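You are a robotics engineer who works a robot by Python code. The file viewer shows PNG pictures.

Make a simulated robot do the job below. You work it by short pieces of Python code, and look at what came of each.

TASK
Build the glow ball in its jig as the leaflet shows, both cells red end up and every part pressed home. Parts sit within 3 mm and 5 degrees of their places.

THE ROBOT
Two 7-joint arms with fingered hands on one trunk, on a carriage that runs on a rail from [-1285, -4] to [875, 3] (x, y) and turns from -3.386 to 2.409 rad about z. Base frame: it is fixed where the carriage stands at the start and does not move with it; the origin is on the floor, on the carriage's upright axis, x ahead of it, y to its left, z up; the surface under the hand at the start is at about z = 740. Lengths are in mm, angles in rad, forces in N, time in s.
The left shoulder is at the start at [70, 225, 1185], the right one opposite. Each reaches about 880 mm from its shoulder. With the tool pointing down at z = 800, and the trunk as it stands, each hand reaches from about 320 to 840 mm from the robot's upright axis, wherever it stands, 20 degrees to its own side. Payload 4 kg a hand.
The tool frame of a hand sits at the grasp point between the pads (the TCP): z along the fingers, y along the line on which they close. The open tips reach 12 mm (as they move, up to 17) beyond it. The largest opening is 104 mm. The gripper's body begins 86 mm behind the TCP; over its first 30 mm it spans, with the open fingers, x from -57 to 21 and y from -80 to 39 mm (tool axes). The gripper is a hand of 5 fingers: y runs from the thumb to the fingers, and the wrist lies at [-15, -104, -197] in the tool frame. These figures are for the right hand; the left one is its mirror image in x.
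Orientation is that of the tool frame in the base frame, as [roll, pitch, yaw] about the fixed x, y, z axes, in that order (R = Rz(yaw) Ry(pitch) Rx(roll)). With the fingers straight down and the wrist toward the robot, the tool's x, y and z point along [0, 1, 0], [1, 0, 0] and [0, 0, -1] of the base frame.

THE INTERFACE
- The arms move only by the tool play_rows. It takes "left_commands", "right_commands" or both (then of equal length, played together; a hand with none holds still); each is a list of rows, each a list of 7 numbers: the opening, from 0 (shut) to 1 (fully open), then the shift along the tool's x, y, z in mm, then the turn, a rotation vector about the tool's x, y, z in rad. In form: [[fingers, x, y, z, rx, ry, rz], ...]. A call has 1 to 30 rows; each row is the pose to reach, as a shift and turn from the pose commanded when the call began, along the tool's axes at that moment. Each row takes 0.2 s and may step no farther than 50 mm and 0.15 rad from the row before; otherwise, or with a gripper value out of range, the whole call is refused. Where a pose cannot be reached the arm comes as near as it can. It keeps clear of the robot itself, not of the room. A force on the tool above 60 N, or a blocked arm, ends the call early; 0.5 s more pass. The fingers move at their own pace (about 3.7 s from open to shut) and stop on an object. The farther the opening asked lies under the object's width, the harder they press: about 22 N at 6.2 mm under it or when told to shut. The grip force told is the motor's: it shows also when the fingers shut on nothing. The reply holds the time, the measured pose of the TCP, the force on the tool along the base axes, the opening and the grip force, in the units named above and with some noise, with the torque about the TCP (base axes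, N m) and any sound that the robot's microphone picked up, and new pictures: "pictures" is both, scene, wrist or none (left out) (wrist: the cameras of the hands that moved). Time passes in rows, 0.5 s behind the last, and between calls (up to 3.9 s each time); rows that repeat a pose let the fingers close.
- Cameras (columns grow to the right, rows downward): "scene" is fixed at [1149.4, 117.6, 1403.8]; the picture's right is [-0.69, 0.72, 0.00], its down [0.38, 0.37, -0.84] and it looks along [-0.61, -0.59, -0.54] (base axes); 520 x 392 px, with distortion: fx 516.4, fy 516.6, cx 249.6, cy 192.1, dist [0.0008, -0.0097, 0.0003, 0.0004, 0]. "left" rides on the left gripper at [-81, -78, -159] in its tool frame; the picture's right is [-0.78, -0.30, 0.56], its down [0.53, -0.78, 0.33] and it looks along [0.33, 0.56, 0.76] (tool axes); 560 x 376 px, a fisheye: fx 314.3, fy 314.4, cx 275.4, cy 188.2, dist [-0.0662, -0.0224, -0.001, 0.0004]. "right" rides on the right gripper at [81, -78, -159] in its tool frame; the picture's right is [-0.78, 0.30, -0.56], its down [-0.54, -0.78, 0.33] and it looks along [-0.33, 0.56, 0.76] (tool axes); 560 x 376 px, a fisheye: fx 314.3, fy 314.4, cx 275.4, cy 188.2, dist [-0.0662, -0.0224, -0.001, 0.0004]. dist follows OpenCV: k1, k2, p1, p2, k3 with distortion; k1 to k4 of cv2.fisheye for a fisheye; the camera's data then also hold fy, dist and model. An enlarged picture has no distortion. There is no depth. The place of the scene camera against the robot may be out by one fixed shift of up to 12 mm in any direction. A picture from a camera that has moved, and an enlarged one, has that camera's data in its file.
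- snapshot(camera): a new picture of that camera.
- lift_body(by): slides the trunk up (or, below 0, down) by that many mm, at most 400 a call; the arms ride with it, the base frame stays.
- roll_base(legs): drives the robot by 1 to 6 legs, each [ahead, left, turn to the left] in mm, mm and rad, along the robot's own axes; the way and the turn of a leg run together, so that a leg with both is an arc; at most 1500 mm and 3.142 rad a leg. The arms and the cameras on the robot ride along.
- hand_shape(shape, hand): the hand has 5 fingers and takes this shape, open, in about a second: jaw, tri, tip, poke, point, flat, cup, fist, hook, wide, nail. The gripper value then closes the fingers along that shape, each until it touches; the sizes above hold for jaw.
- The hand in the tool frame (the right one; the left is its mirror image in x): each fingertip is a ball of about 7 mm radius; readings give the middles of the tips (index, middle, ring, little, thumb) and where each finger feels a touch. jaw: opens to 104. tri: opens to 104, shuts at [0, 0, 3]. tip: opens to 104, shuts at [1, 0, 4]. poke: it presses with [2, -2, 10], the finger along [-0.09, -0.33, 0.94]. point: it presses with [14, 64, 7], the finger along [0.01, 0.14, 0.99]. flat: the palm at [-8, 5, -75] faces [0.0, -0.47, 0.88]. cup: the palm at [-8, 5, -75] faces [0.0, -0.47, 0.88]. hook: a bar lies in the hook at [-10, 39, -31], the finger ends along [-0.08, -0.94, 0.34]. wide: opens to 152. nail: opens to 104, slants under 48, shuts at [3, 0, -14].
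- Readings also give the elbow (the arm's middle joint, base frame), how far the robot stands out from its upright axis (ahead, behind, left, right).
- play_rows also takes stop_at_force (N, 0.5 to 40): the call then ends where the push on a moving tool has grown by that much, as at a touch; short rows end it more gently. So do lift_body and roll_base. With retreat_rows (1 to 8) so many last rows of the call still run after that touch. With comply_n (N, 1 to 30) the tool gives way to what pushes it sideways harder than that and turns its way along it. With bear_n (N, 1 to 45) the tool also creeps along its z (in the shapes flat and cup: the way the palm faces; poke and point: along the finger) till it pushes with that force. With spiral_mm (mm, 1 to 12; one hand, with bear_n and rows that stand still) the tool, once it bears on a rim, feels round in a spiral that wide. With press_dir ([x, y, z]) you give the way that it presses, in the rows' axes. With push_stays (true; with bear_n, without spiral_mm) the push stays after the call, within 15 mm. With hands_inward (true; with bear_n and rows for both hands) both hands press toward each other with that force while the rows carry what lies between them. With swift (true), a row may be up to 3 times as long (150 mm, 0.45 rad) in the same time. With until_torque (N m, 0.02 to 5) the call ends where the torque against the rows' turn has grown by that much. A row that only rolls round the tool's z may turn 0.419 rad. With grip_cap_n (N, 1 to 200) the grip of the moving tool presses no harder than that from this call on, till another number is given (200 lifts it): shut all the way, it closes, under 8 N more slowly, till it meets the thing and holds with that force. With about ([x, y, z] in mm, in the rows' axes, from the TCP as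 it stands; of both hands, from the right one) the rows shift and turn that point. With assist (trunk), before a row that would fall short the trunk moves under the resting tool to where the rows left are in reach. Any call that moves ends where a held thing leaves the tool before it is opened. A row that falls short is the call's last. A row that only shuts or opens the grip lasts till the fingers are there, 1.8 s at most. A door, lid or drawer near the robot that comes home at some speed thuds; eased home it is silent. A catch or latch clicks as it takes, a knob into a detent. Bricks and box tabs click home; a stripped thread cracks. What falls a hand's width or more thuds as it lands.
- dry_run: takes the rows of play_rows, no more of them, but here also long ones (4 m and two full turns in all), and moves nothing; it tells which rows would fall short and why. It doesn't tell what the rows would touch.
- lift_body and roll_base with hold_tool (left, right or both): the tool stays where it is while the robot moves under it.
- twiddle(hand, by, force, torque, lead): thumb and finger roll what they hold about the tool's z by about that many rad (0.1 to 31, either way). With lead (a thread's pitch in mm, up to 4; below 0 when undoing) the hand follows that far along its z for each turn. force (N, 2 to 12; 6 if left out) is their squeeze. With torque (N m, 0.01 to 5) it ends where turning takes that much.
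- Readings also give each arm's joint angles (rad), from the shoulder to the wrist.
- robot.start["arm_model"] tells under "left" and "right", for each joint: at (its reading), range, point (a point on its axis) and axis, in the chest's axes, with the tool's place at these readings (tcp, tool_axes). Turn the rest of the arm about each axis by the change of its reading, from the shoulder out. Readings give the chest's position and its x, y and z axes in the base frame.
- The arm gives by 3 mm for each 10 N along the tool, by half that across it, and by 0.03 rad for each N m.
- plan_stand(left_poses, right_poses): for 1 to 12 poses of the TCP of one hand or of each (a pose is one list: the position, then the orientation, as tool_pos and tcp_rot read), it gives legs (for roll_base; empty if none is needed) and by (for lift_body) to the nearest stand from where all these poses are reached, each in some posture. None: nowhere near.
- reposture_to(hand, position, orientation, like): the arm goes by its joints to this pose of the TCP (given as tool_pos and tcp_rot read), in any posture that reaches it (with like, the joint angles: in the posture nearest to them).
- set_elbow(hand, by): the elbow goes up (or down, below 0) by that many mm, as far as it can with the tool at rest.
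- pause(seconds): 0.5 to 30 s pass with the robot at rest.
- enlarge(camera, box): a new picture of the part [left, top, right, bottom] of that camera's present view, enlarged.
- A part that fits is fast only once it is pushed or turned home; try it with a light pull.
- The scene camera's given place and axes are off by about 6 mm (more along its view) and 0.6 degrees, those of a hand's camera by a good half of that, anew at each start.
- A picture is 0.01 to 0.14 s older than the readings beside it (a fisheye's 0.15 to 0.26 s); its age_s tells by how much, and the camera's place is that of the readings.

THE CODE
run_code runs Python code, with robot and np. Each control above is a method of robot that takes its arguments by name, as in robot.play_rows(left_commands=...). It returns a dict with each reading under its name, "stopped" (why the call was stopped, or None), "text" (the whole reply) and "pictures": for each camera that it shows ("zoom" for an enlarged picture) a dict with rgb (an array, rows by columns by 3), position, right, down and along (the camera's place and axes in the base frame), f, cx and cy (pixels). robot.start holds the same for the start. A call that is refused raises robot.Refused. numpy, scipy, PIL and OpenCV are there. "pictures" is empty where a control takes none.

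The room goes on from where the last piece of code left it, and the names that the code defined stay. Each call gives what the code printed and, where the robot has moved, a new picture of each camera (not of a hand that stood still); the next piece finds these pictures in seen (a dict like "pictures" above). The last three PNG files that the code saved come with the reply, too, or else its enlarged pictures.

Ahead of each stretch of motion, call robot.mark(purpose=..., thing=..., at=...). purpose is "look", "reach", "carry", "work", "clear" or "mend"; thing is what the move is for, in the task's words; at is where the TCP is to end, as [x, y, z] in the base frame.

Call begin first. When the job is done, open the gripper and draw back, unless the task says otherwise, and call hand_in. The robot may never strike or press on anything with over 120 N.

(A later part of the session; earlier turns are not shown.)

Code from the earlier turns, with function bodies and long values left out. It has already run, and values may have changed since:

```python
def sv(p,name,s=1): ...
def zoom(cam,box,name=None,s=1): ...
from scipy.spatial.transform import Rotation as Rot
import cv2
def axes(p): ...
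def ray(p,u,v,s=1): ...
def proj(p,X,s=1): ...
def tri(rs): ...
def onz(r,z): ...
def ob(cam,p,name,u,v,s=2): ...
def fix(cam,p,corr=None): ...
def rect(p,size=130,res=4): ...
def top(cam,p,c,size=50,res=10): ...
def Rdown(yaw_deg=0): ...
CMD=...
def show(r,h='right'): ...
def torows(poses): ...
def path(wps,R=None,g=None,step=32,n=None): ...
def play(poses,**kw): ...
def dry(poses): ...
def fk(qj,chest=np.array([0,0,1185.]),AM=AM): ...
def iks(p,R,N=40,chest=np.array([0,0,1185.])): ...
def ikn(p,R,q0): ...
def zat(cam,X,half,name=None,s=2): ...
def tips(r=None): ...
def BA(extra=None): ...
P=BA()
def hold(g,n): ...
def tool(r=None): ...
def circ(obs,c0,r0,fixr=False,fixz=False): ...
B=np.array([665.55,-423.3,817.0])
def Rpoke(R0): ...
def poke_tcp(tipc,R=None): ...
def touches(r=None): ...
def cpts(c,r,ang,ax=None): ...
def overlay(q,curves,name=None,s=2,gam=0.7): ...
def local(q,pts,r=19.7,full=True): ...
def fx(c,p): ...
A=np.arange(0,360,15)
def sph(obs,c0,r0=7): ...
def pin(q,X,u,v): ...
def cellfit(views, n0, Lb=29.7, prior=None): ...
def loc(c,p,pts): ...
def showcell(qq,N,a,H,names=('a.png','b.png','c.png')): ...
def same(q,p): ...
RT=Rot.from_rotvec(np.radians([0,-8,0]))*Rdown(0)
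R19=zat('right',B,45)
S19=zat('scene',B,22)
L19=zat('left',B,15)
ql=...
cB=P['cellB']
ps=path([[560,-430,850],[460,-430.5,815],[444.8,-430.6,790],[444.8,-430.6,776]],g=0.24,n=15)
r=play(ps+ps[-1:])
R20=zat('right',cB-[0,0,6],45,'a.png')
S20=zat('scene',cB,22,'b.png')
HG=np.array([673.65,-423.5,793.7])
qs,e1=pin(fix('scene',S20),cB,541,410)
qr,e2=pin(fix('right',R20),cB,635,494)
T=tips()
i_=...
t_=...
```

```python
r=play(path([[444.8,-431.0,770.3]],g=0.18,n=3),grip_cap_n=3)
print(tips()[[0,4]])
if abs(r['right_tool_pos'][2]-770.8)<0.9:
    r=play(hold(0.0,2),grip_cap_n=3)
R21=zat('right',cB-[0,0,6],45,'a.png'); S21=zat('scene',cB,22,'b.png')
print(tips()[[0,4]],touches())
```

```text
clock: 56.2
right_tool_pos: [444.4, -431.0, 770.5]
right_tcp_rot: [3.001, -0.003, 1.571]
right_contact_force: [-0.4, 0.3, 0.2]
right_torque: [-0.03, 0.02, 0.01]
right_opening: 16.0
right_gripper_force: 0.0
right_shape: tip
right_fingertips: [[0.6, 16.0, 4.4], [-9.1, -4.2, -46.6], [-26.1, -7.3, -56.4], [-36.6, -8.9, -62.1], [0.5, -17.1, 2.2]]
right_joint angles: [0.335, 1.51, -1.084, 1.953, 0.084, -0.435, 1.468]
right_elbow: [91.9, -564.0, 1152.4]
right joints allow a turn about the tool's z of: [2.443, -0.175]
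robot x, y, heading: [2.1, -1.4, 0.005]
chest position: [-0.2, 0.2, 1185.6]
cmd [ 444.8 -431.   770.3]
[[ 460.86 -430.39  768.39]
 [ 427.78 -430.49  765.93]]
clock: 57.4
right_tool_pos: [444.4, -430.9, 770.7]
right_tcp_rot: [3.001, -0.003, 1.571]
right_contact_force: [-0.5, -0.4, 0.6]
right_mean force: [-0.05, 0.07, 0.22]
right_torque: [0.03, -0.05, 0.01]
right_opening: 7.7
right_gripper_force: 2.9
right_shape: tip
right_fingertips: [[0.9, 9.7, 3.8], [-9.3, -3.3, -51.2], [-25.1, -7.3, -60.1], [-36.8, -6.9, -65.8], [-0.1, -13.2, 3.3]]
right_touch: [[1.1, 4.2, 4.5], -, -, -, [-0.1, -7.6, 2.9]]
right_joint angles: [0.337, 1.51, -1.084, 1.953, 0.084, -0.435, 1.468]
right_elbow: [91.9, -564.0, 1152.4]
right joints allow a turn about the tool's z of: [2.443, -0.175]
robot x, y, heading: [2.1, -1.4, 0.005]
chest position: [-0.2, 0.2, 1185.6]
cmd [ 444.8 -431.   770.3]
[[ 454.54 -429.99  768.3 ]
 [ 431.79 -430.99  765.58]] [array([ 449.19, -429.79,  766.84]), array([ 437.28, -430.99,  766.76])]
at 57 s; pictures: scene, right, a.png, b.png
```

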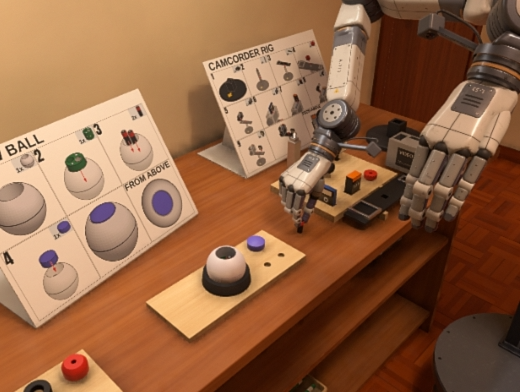

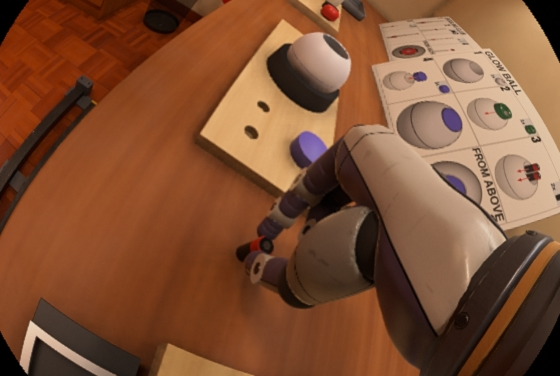

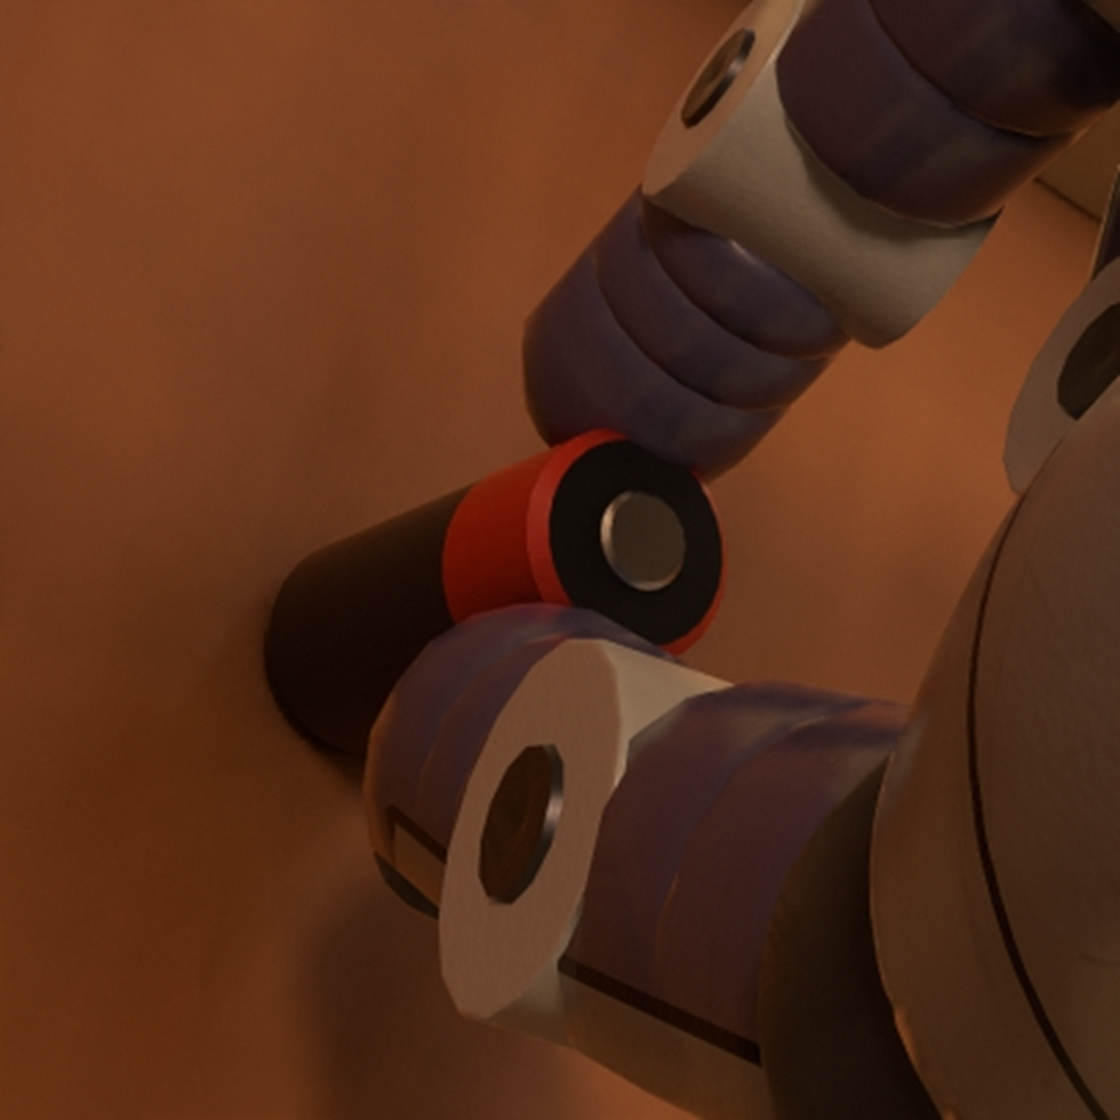

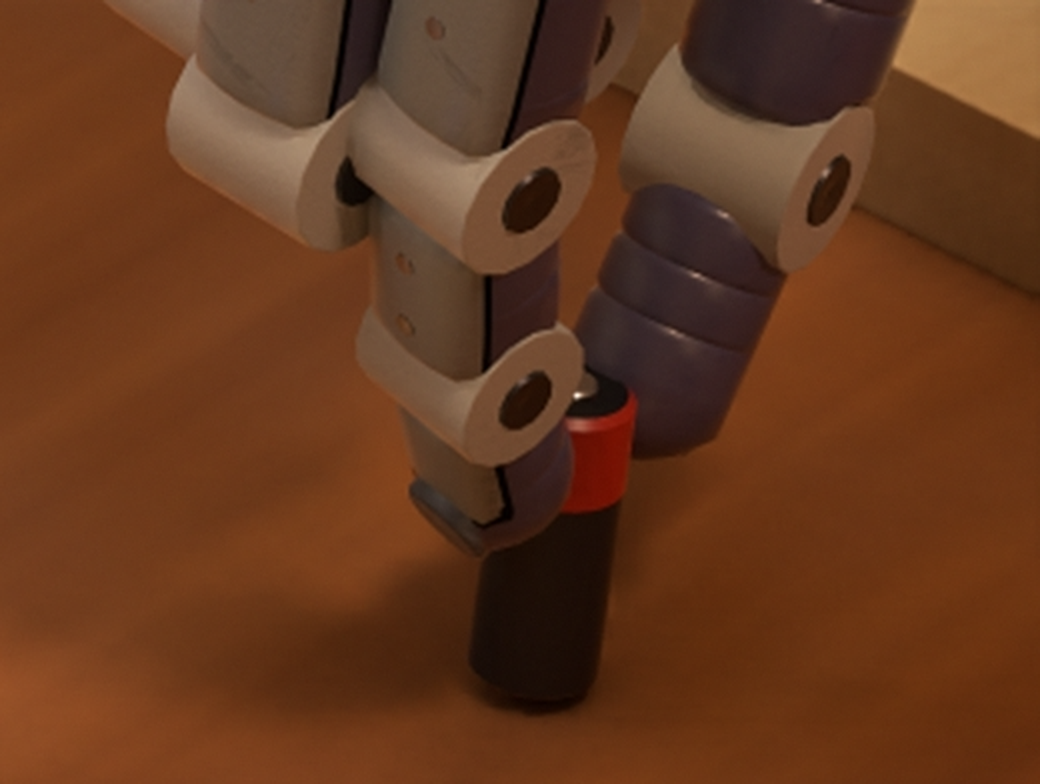

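```python
qr=fix('right',R21); qr['position']=qr['position']+e2; qs=fix('scene',S21); qs['position']=qs['position']+e1
N,a=cellfit([(qr,(646,540),[(265,650),(274,603),(278,703),(310,739),(345,754)],[(330,548),(400,517),(480,481),(540,455)],[(443,570),(452,520),(450,615)]),
 (qs,None,[(480,680),(505,696),(535,702),(565,700),(588,688)],[(477,590),(471,650),(635,420),(625,485),(612,580),(601,660)],[(570,513),(600,510),(618,501)])],cB)
tp,tR=tool(); offN=tR.inv().apply(N-tp); print(offN)
k=np.cross(a,[0,0,1]); Rn=Rot.from_rotvec(k)*CMD['R']; print(np.degrees(k))
```

```text
nub [ 442.15 -430.29  771.41] tilt deg [-6.18 -0.68] L [29.98 10.19] bottom [ 445.39 -429.94  741.38] maxres 0.34
[ 0.61 -2.12 -1.01]
[-0.67  6.14  0.  ]
at 57 s; pictures: none, as the robot has not moved
```

```python
tg=np.r_[HG[:2]-Rn.apply(offN)[:2]+[0,0.4],848.]
robot.mark(purpose='carry',thing='second cell',at=[float(tg[0]),float(tg[1]),828])
p0=CMD['p'].copy()
ps=path([p0+[3,0,30],np.r_[p0[:2]+(tg[:2]-p0[:2])*0.35,850],np.r_[p0[:2]+(tg[:2]-p0[:2])*0.8,866],tg+[0,0,7],tg],R=Rn,n=16)
r=play(ps+ps[-1:]*2)
cN=np.array([HG[0]-4,HG[1],830])
R22=zat('right',cN,50,'a.png'); S22=zat('scene',cN,26,'b.png'); L22=zat('left',cN,16,'c.png')
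```

```text
clock: 61.3
right_tool_pos: [674.1, -424.6, 847.9]
right_tcp_rot: [3.112, 0.014, 1.569]
right_contact_force: [0.2, 0.1, -0.1]
right_mean force: [-0.09, 0.1, -0.16]
right_torque: [0.0, -0.03, 0.0]
right_opening: 7.6
right_gripper_force: 3.1
right_shape: tip
right_fingertips: [[0.9, 9.7, 3.8], [-8.8, -2.5, -52.8], [-24.9, -5.8, -61.2], [-37.0, -7.0, -67.1], [-0.1, -13.2, 3.3]]
right_touch: [[0.6, 5.0, 4.2], -, -, -, [-0.1, -7.1, 2.6]]
right_joint angles: [0.93, 0.939, -0.972, 1.265, 1.009, -0.864, 0.3]
right_elbow: [247.9, -489.8, 1068.4]
right joints allow a turn about the tool's z of: [2.094, -1.047]
robot x, y, heading: [2.1, -1.4, 0.005]
chest position: [-0.2, 0.2, 1186.0]
cmd [ 675.81 -423.72  848.  ]
at 61 s; pictures: scene, right, a.png, b.png, c.png
```

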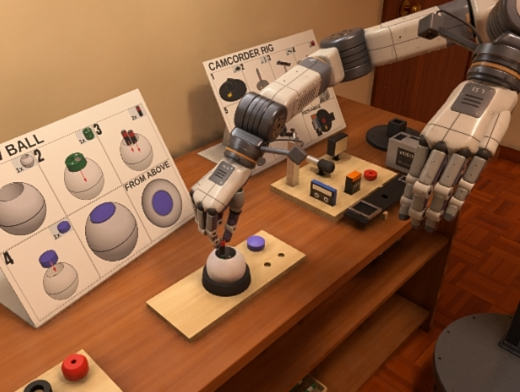

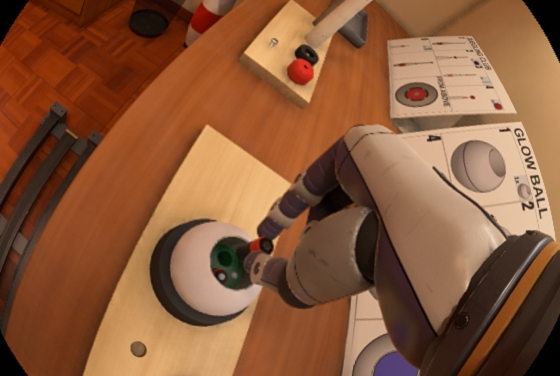

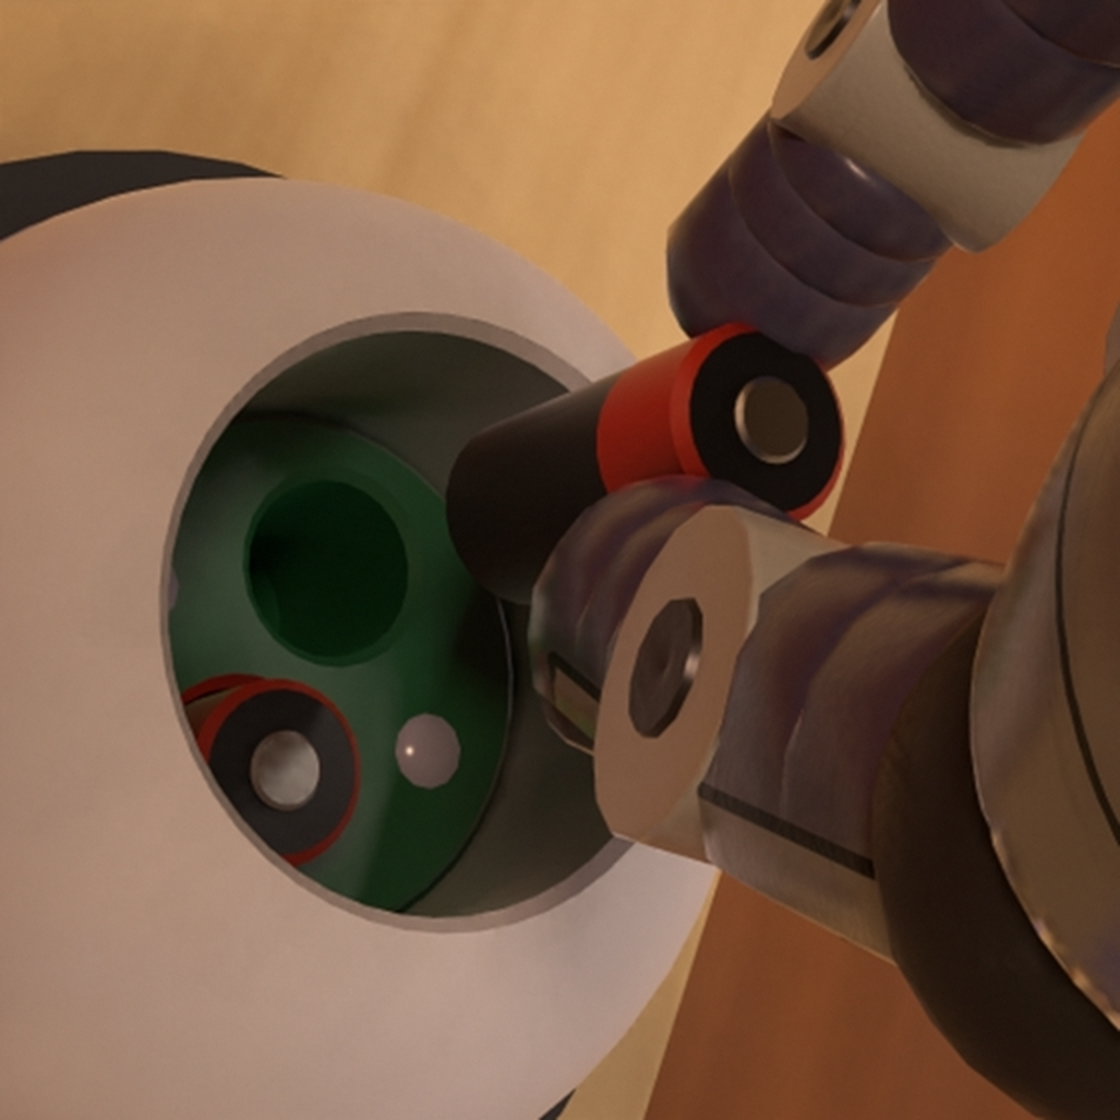

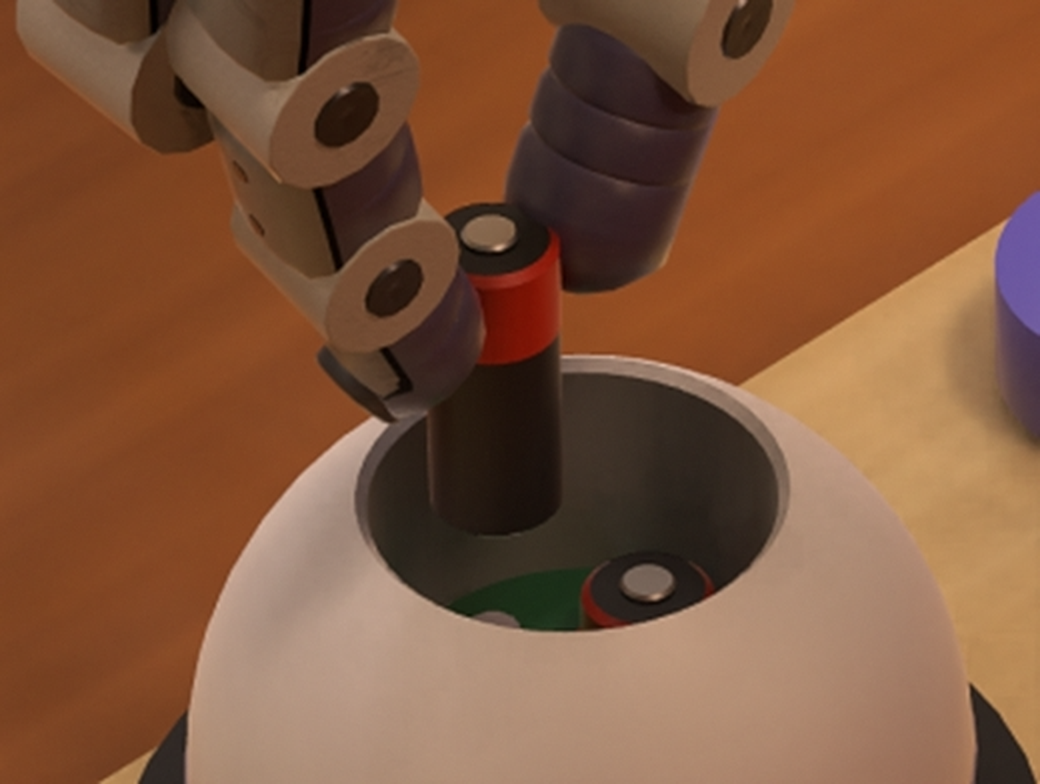

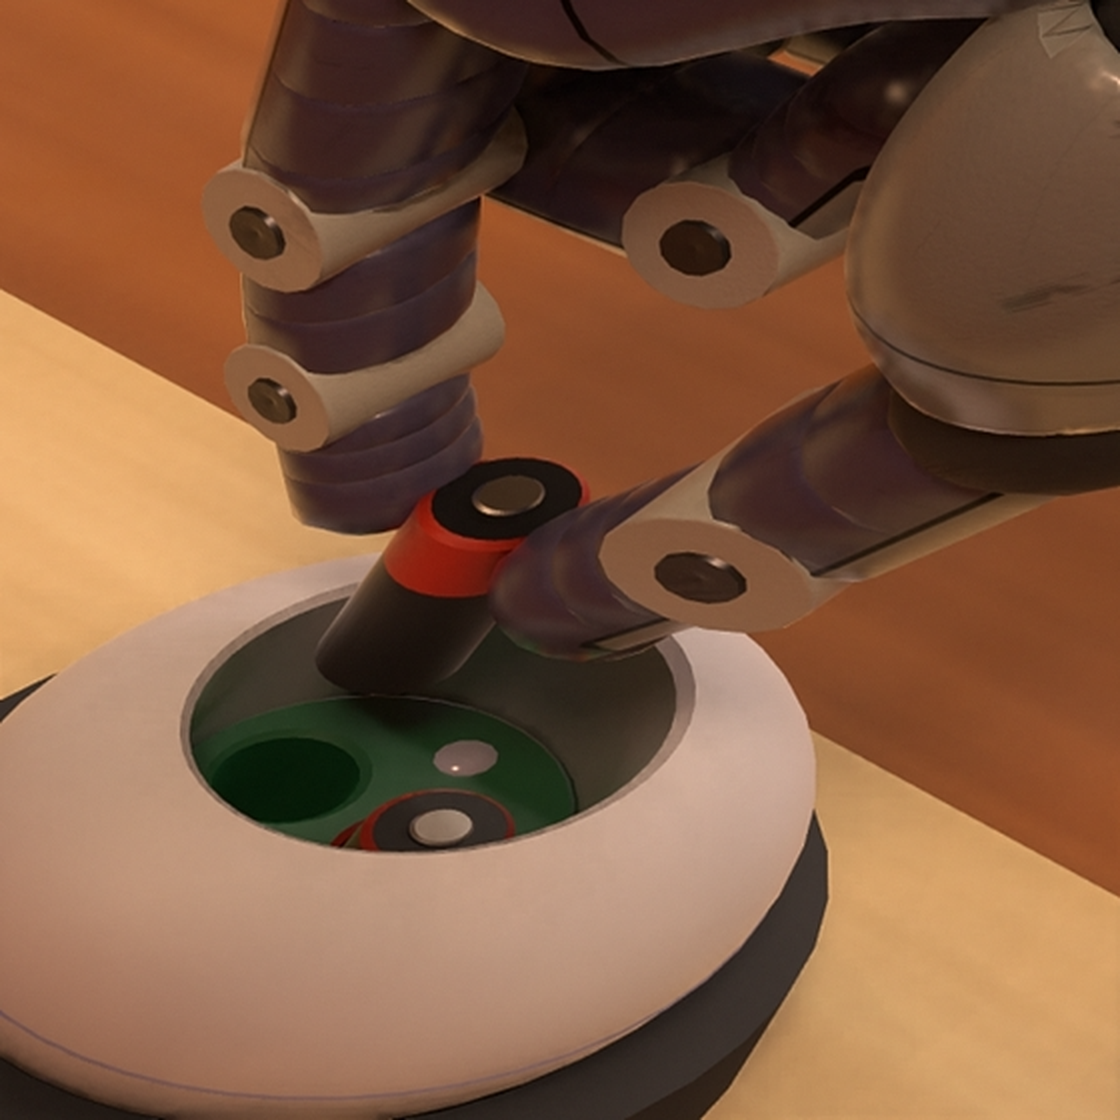

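```python
qr=loc('right',R22,[(160,600),(178,490),(235,396),(320,333),(415,312),(500,327),(580,376),(185,722),(250,833),(350,911),(450,933),(550,910),(615,857)])
qs=loc('scene',S22,[(355,495),(375,440),(580,358),(660,369),(735,402),(778,450),(790,490),(760,563),(680,613),(570,632),(470,618),(390,570)])
ql=loc('left',L22,[(181,734),(208,668),(300,603),(340,589),(215,799),(295,841),(405,853),(530,834),(640,777),(688,720),(696,688),(680,648)])
N,a=cellfit([(qr,(775,418),[(447,510),(455,466),(459,558),(488,591),(515,602)],[(500,423),(560,397),(630,367),(690,338)],[(597,440),(605,398),(604,482)]),
 (qs,(489,233),[(442,516),(468,530),(497,535),(527,529),(552,516)],[(428,420),(430,480),(560,280),(561,370),(563,480)],[(500,364),(530,358),(553,343)]),
 (ql,(509,494),[(316,663),(338,687),(383,696),(425,690),(455,675)],[(330,630),(365,580),(405,520),(470,657),(490,628)],[(385,560),(405,587),(445,598),(485,594)])],cN+[0,0,18])
print('hole',HG, 'nub1',tri([ray(qr,288,769,2),ray(qs,648,581,2),ray(ql,442,826,2)]))
print('hg',circ([(qr,[(243,560),(262,497),(325,465),(395,495),(423,570),(400,637),(335,667),(270,635)])],HG,7,False,True))
N22,a22=N,a
```

```text
right [-0.62  0.55  0.73] 0.29
scene [1.29 1.22 1.56] 0.46
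left [-0.83  0.7   1.46] 0.39
nub [ 672.67 -424.7   849.91] tilt deg [-0.36  0.4 ] L [29.61 10.29] bottom [ 672.86 -424.91  819.71] maxres 0.38
hole [ 673.65 -423.5   793.7 ] nub1 (array([ 656.7, -423.3,  801.5]), [0.1, 0.0, 0.1])
hg (array([ 673.63, -423.7 ,  793.7 ,    7.18]), np.float64(0.08))
at 61 s; pictures: none, as the robot has not moved
```

```python
ps=path([[675.8,-422.5,828.0]],n=5)
r=play(ps+ps[-1:],stop_at_force=2.5)
cN=np.array([HG[0]-4,HG[1],815])
R23=zat('right',cN,48); S23=zat('scene',cN+[0,0,3],22); L23=zat('left',cN,15)
for q,n in zip((R23,S23,L23),'abc'): overlay(q,[],n+'.png',2,0.6)
```

```text
clock: 62.8
right_tool_pos: [674.8, -423.3, 826.4]
right_tcp_rot: [3.112, 0.014, 1.569]
right_contact_force: [0.7, 0.2, -1.0]
right_torque: [0.02, 0.01, 0.02]
right_opening: 7.0
right_gripper_force: 3.2
right_shape: tip
right_fingertips: [[0.9, 9.7, 3.8], [-9.0, -4.0, -52.6], [-24.9, -5.8, -61.2], [-37.0, -7.0, -67.1], [-0.1, -13.2, 3.3]]
right_touch: [[1.2, 4.8, 4.2], -, -, -, [0.5, -6.9, 2.6]]
right_joint angles: [0.904, 0.918, -0.976, 1.234, 0.995, -0.826, 0.298]
right_elbow: [251.0, -484.1, 1058.1]
right joints allow a turn about the tool's z of: [1.92, -1.047]
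robot x, y, heading: [2.1, -1.4, 0.005]
chest position: [-0.2, 0.2, 1186.0]
cmd [ 675.8 -422.5  828. ]
at 63 s; pictures: scene, right, a.png, b.png, c.png
```

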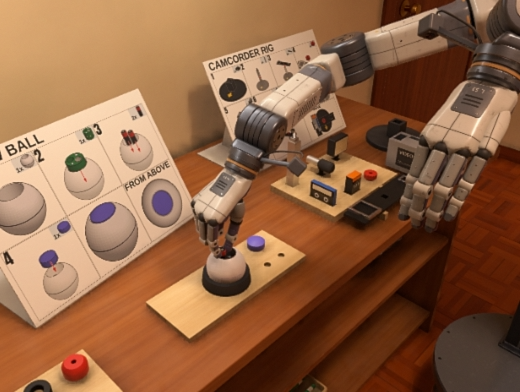

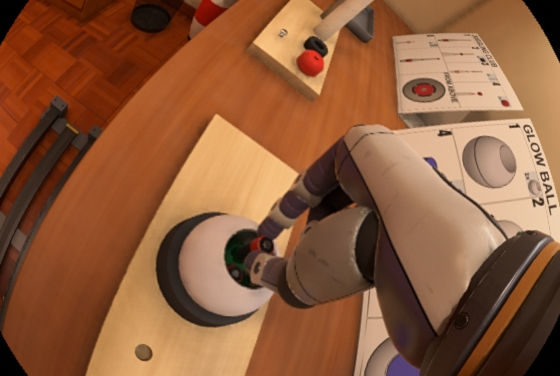

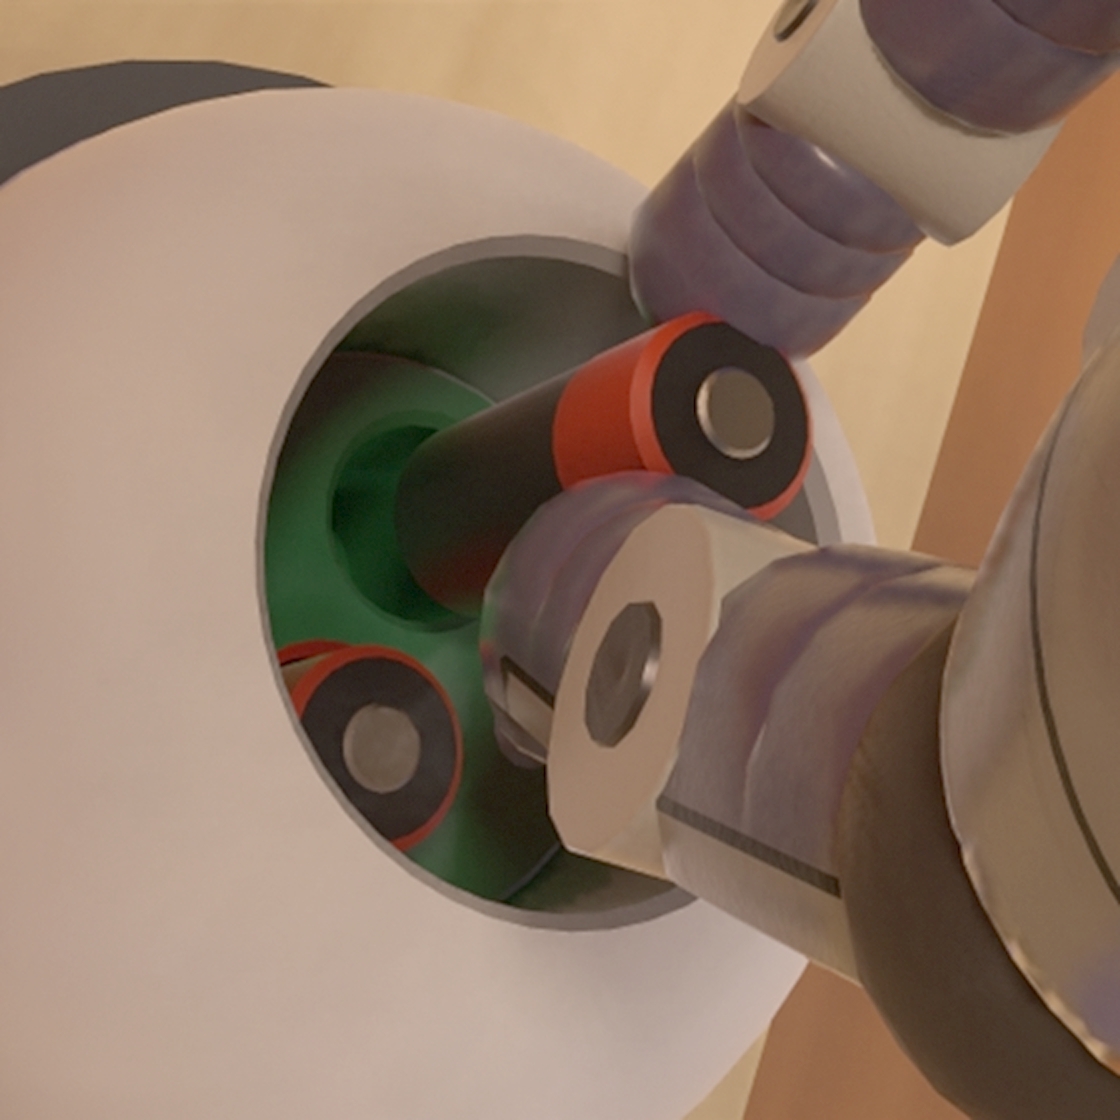

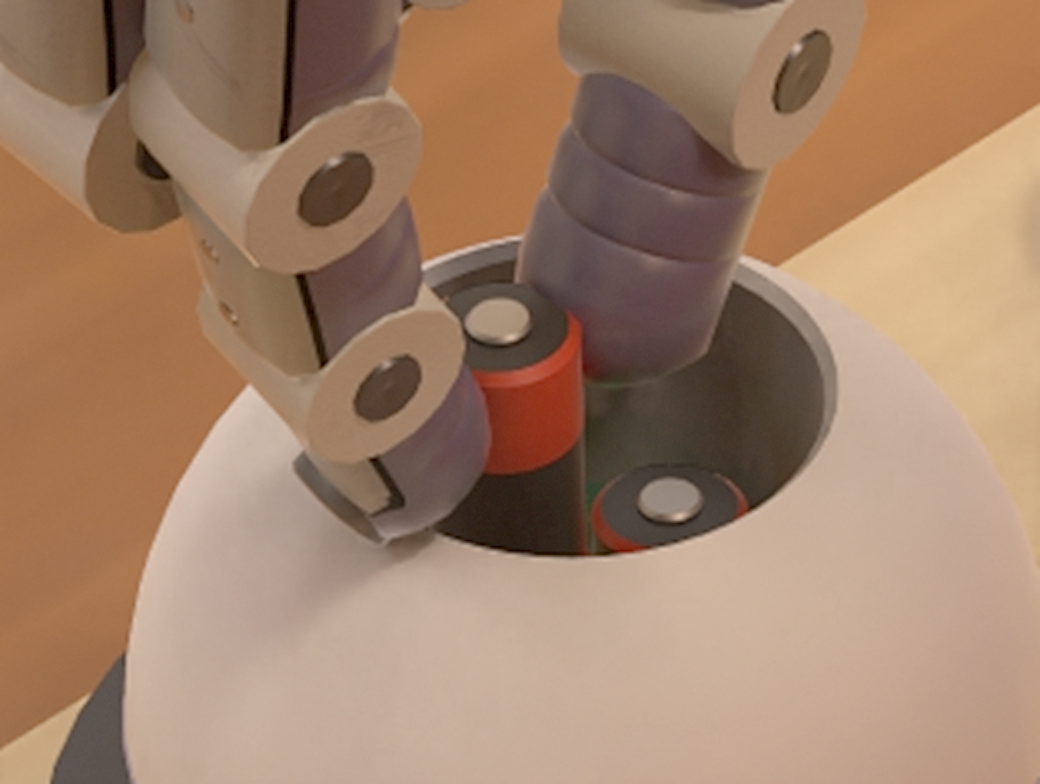

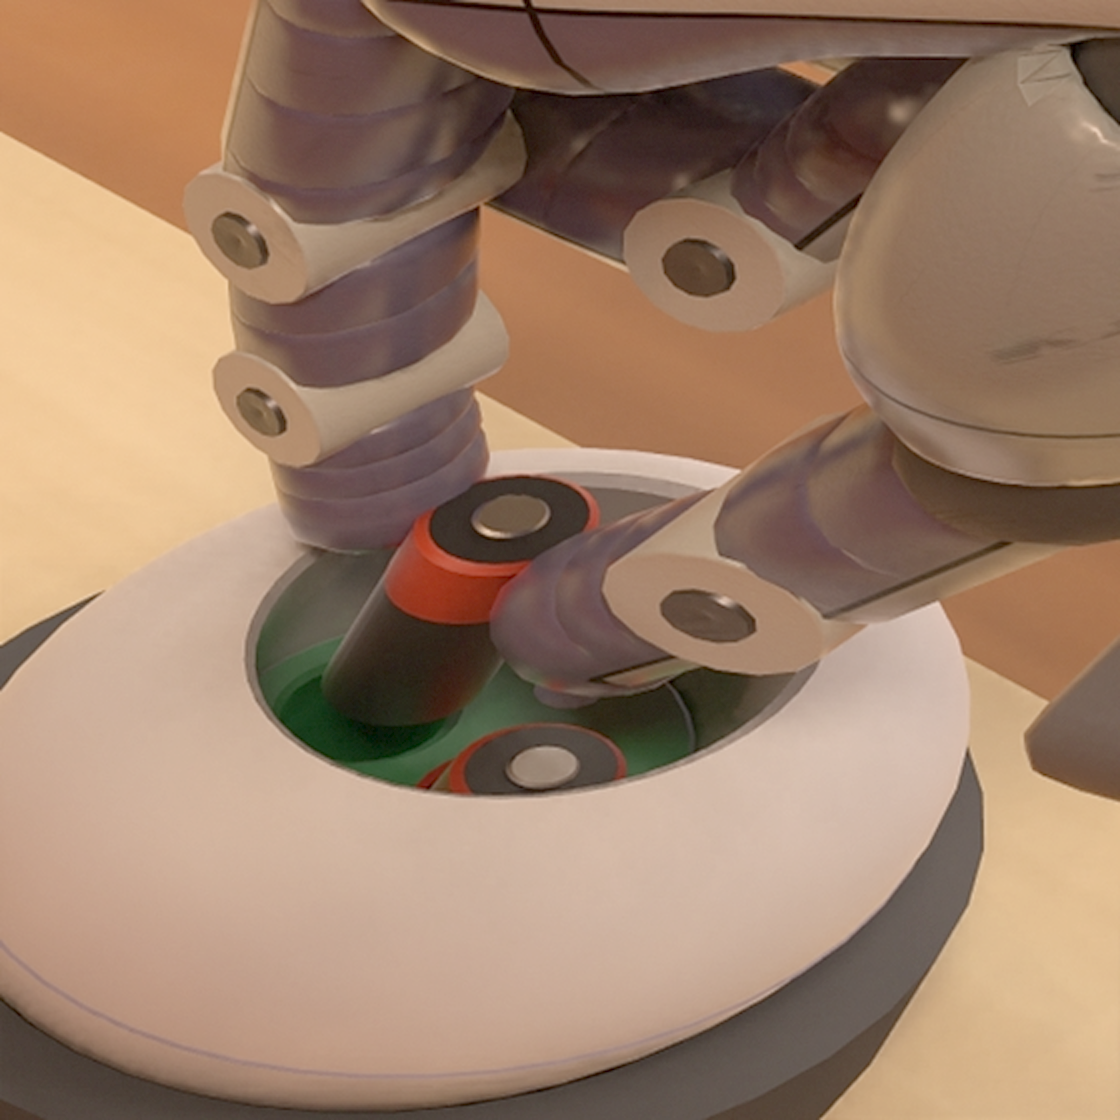

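```python
qr=loc('right',R23,[(255,560),(272,440),(330,330),(420,258),(530,234),(610,247),(280,690),(350,812),(460,905),(580,931),(680,910),(833,510)])
qs=loc('scene',S23,[(440,256),(510,240),(770,276),(820,330),(836,388),(805,468),(710,535),(580,558),(460,540)])
ql=loc('left',L23,[(246,657),(266,595),(560,471),(680,487),(280,729),(370,779),(495,797),(630,781),(750,727),(812,675)])
N,a=cellfit([(qr,(739,411),[(395,510),(403,466),(408,563),(440,600),(470,614)],[(450,421),(510,395),(580,364),(650,332)],[(554,435),(563,390),(562,482)]),
 (qs,(498,319),[],[(582,360),(583,430),(586,540)],[(510,473),(545,466),(572,449)]),
 (ql,(511,514),[(323,690),(345,717),(392,727),(435,722),(467,704)],[(338,655),(372,603),(408,540),(482,685),(497,662)],[(386,585),(407,614),(448,625),(485,622)])],cN+[0,0,13])
print('hole',HG, 'nub1',tri([ray(qr,384,747,2),ray(qs,671,498,2),ray(ql,544,765,2)]))
cv=[cpts(B,19.7,A),cpts(N-a*29.7,6,A,a),cpts(HG,7,A)]
overlay(qr,cv,'a.png',2,0.5);
```

```text
right [-0.9   0.62  0.4 ] 0.19
scene [-0.49 -0.65 -0.82] 0.48
left [-0.47  0.34  0.75] 0.34
nub [ 673.45 -423.92  828.98] tilt deg [0.92 0.95] L [29.52 10.66] bottom [ 672.97 -424.42  798.78] maxres 0.93
hole [ 673.65 -423.5   793.7 ] nub1 (array([ 656.8, -423.2,  801.4]), [0.1, 0.1, 0.0])
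at 63 s; pictures: a.png
```

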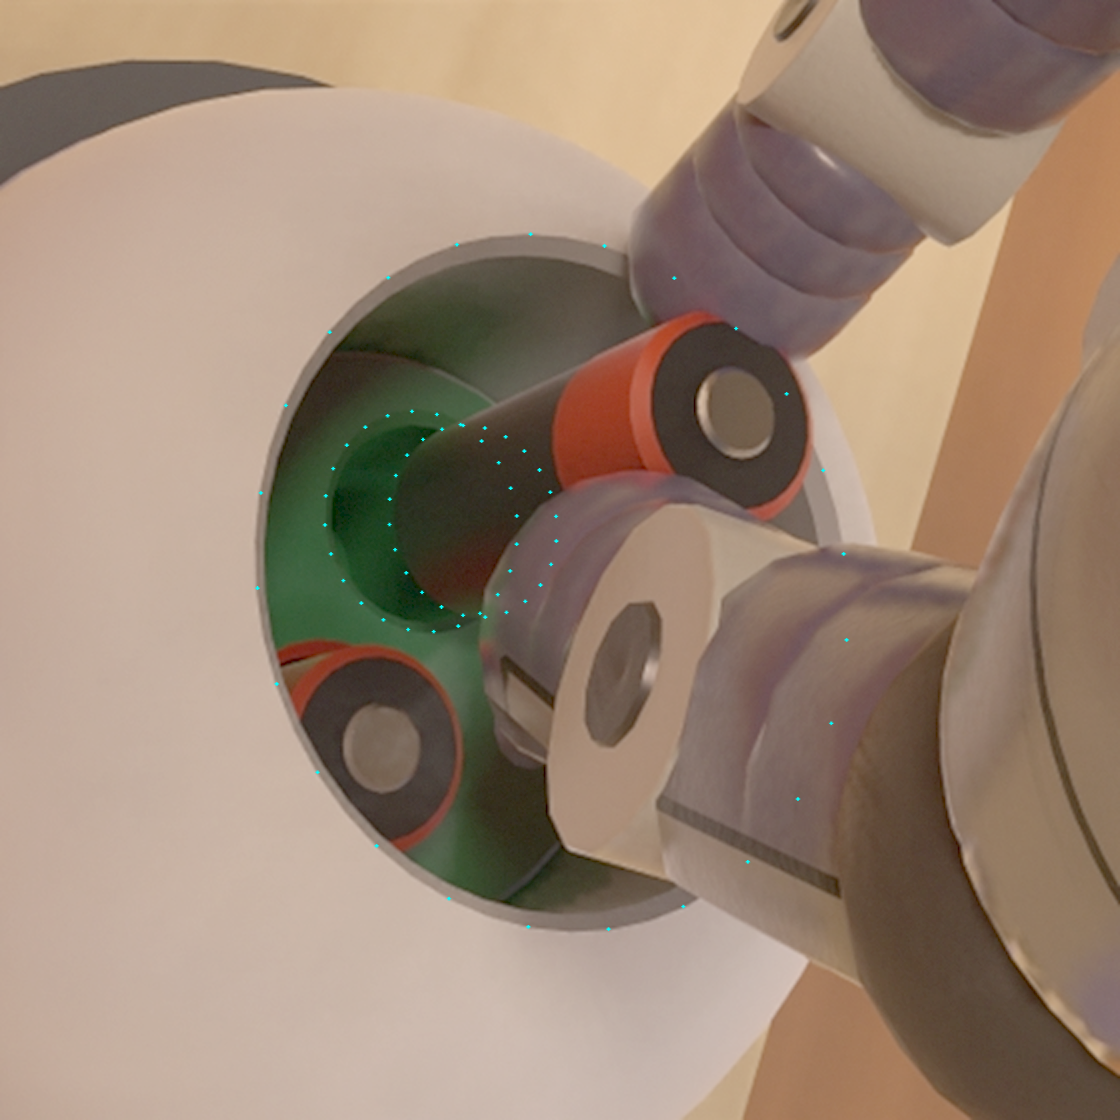

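```python
def warp_to(p,ref,s=2):
    H,W=ref['rgb'].shape[:2]; u,v=np.meshgrid((np.arange(W*s)+.5)/s-.5,(np.arange(H*s)+.5)/s-.5)
    mu=((u-ref['cx'])/ref['f']*p['f']+p['cx']).astype(np.float32); mv=((v-ref['cy'])/ref['f']*p['f']+p['cy']).astype(np.float32)
    return cv2.remap(p['rgb'],mu,mv,cv2.INTER_CUBIC)
g=lambda im:(255*(im/255.)**0.5).astype(np.uint8)
w1,w2=g(warp_to(R22,R23)),g(warp_to(R23,R23))
crop=lambda im:cv2.resize(im[280:660,300:850],None,fx=2,fy=2,interpolation=cv2.INTER_CUBIC)
im=np.vstack([crop(w1),crop(w2)])
for x in range(0,1100,100): im[:,x]=(im[:,x]*0.6+[0,100,100]).astype(np.uint8)
for y in list(range(0,760,100))+list(range(760,1520,100)): im[y]=(im[y]*0.6+[0,100,100]).astype(np.uint8)
sv(im,'a.png')
cv=[cpts(B,19.7,A),cpts(N-a*29.5,6,A,a),cpts(N-a*10.5,6,A,a),cpts(N,2,A[::2],a),cpts(HG,7,A)]
overlay(qs,cv,'b.png',2,0.5);overlay(ql,cv,'c.png',2,0.5);
```

```text
at 63 s; pictures: a.png, b.png, c.png
```

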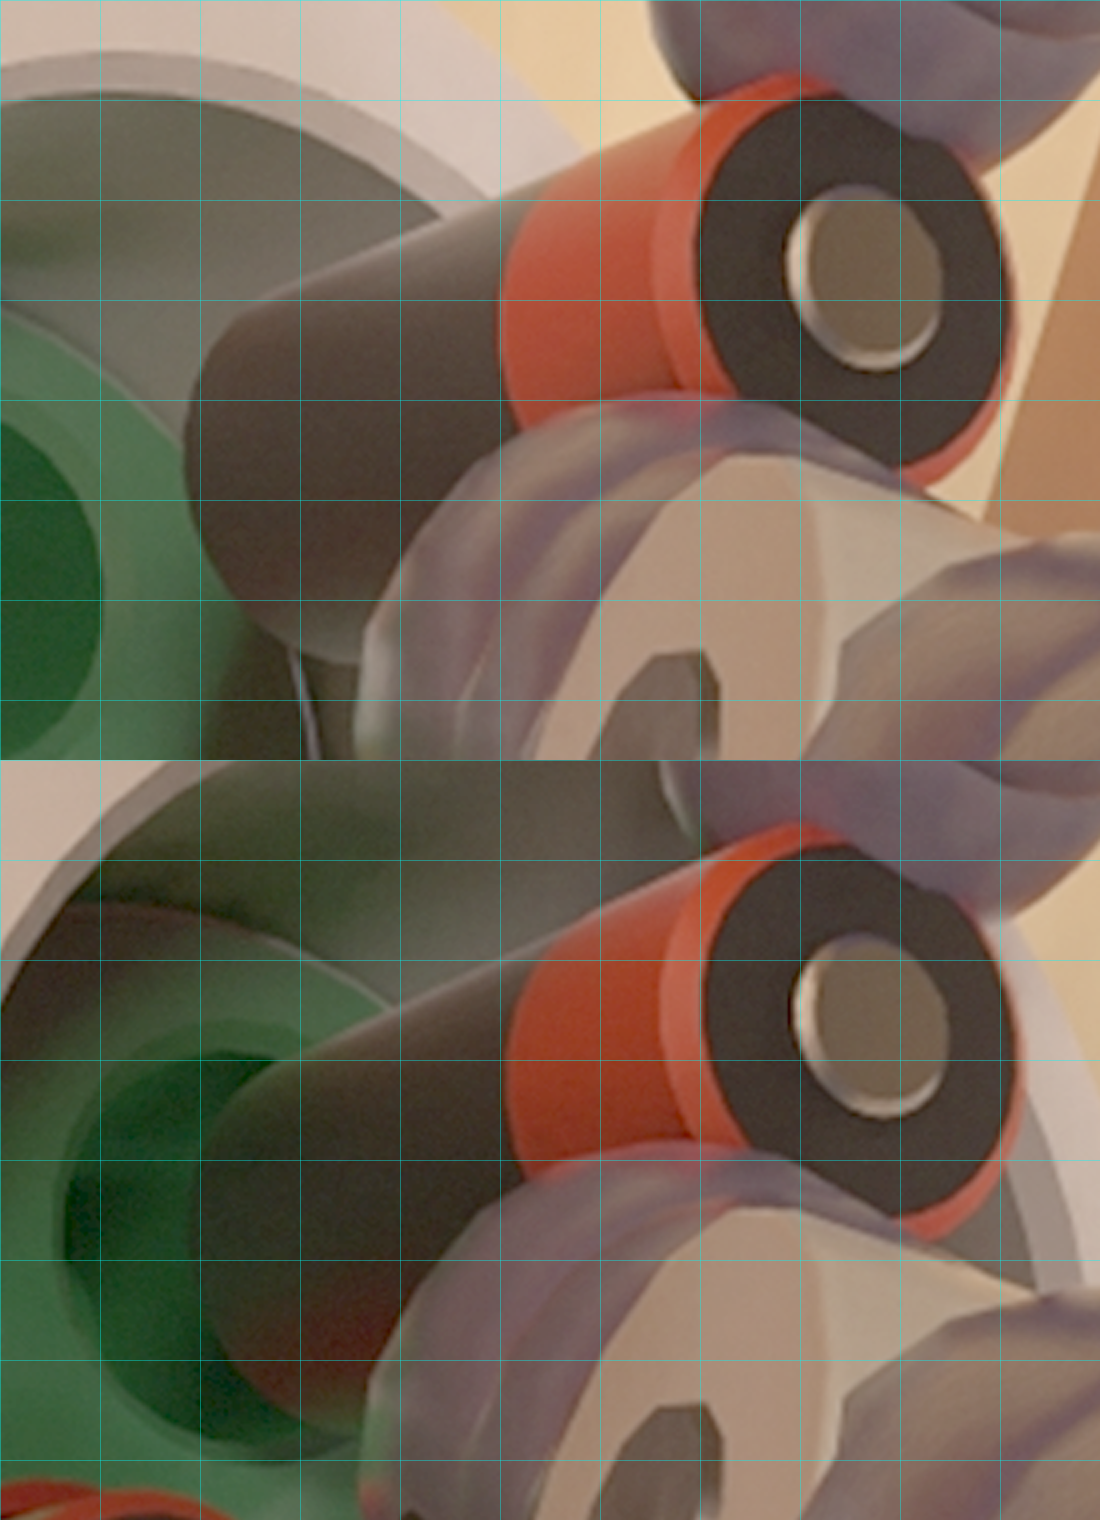

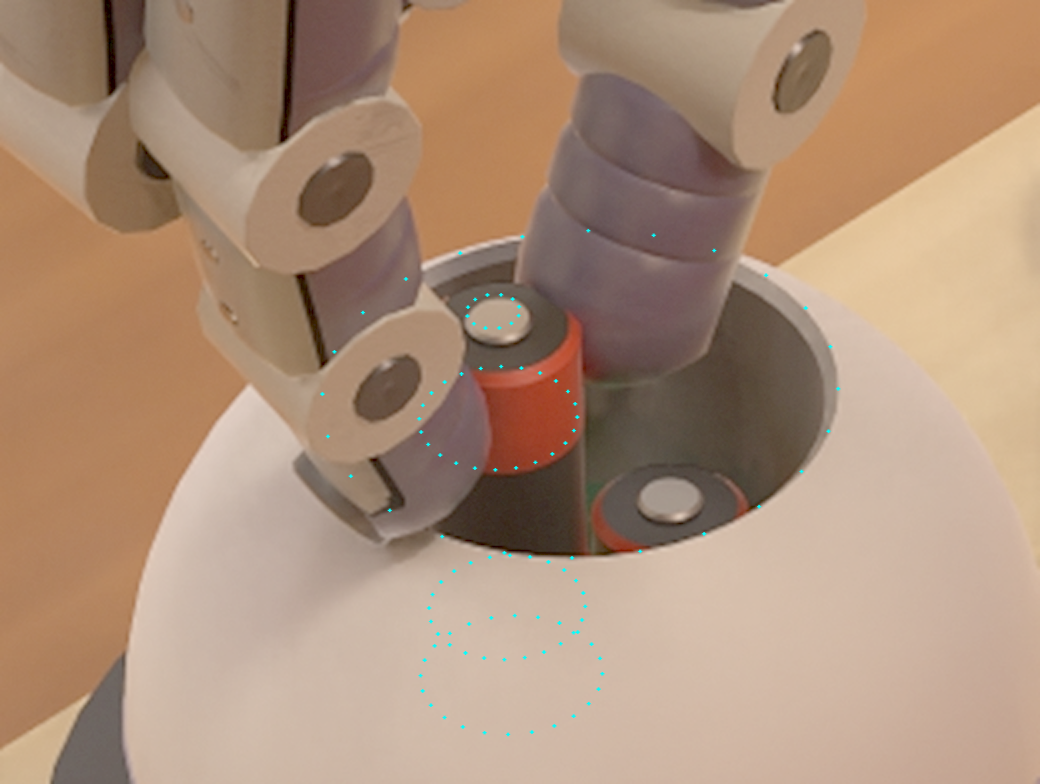

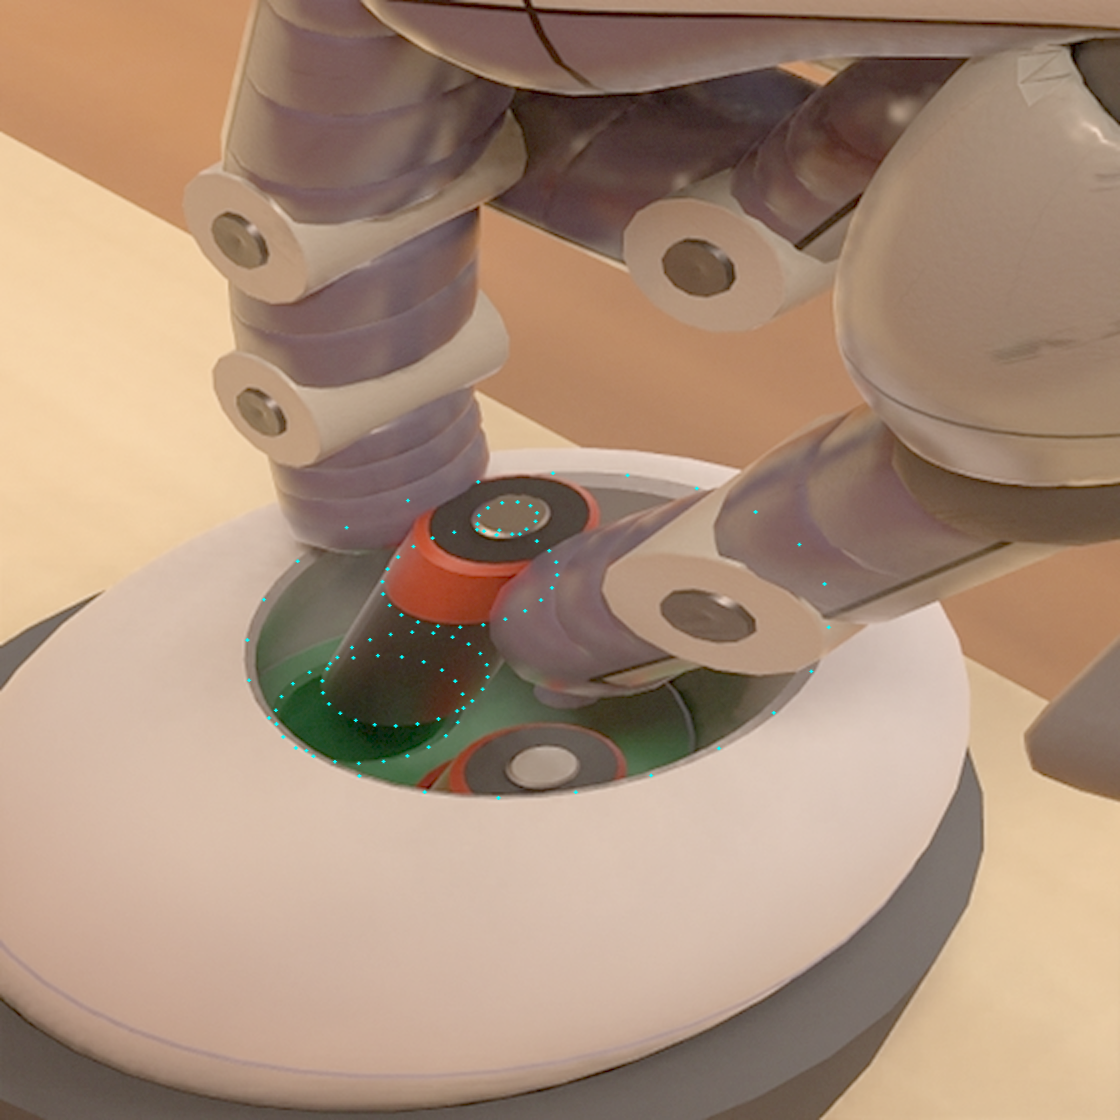

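```python
ps=[(0.0,CMD['p']+[0.3,0.8,-0.3],CMD['R'])]*3
r=play(ps)
R24=zat('right',cN,48); S24=zat('scene',cN+[0,0,3],22); L24=zat('left',cN,15)
for q,n in zip((R24,S24,L24),'abc'): overlay(q,[],n+'.png',2,0.6)
for p,q in ((R23,R24),(S23,S24),(L23,L24)): print(p['cx'],p['cy'],p['f'],q['cx'],q['cy'],q['f'])
```

```text
clock: 63.4
right_tool_pos: [674.7, -423.0, 826.8]
right_tcp_rot: [3.111, 0.013, 1.569]
right_contact_force: [-1.0, 0.3, -0.2]
right_mean force: [-0.5, 0.49, -0.26]
right_torque: [0.0, 0.02, -0.02]
right_opening: 7.0
right_gripper_force: 3.1
right_shape: tip
right_fingertips: [[0.9, 9.7, 3.8], [-9.0, -4.0, -52.6], [-24.9, -5.8, -61.2], [-37.0, -7.0, -67.1], [-0.1, -13.2, 3.3]]
right_touch: [[0.9, 5.3, 4.1], -, -, -, [-0.2, -7.5, 3.3]]
right_joint angles: [0.906, 0.915, -0.976, 1.232, 0.993, -0.826, 0.298]
right_elbow: [247.1, -485.3, 1057.7]
right joints allow a turn about the tool's z of: [1.92, -1.047]
robot x, y, heading: [2.1, -1.4, 0.005]
chest position: [-0.2, 0.2, 1186.0]
cmd [ 676.1 -421.7  827.7]
410.0 -100.3 1670.7 392.4 -110.6 1666.2
573.8 -517.5 6101.2 573.8 -517.5 6101.2
-1544.0 787.4 1393.5 -1544.0 787.4 1393.5
at 63 s; pictures: scene, a.png, b.png, c.png
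```

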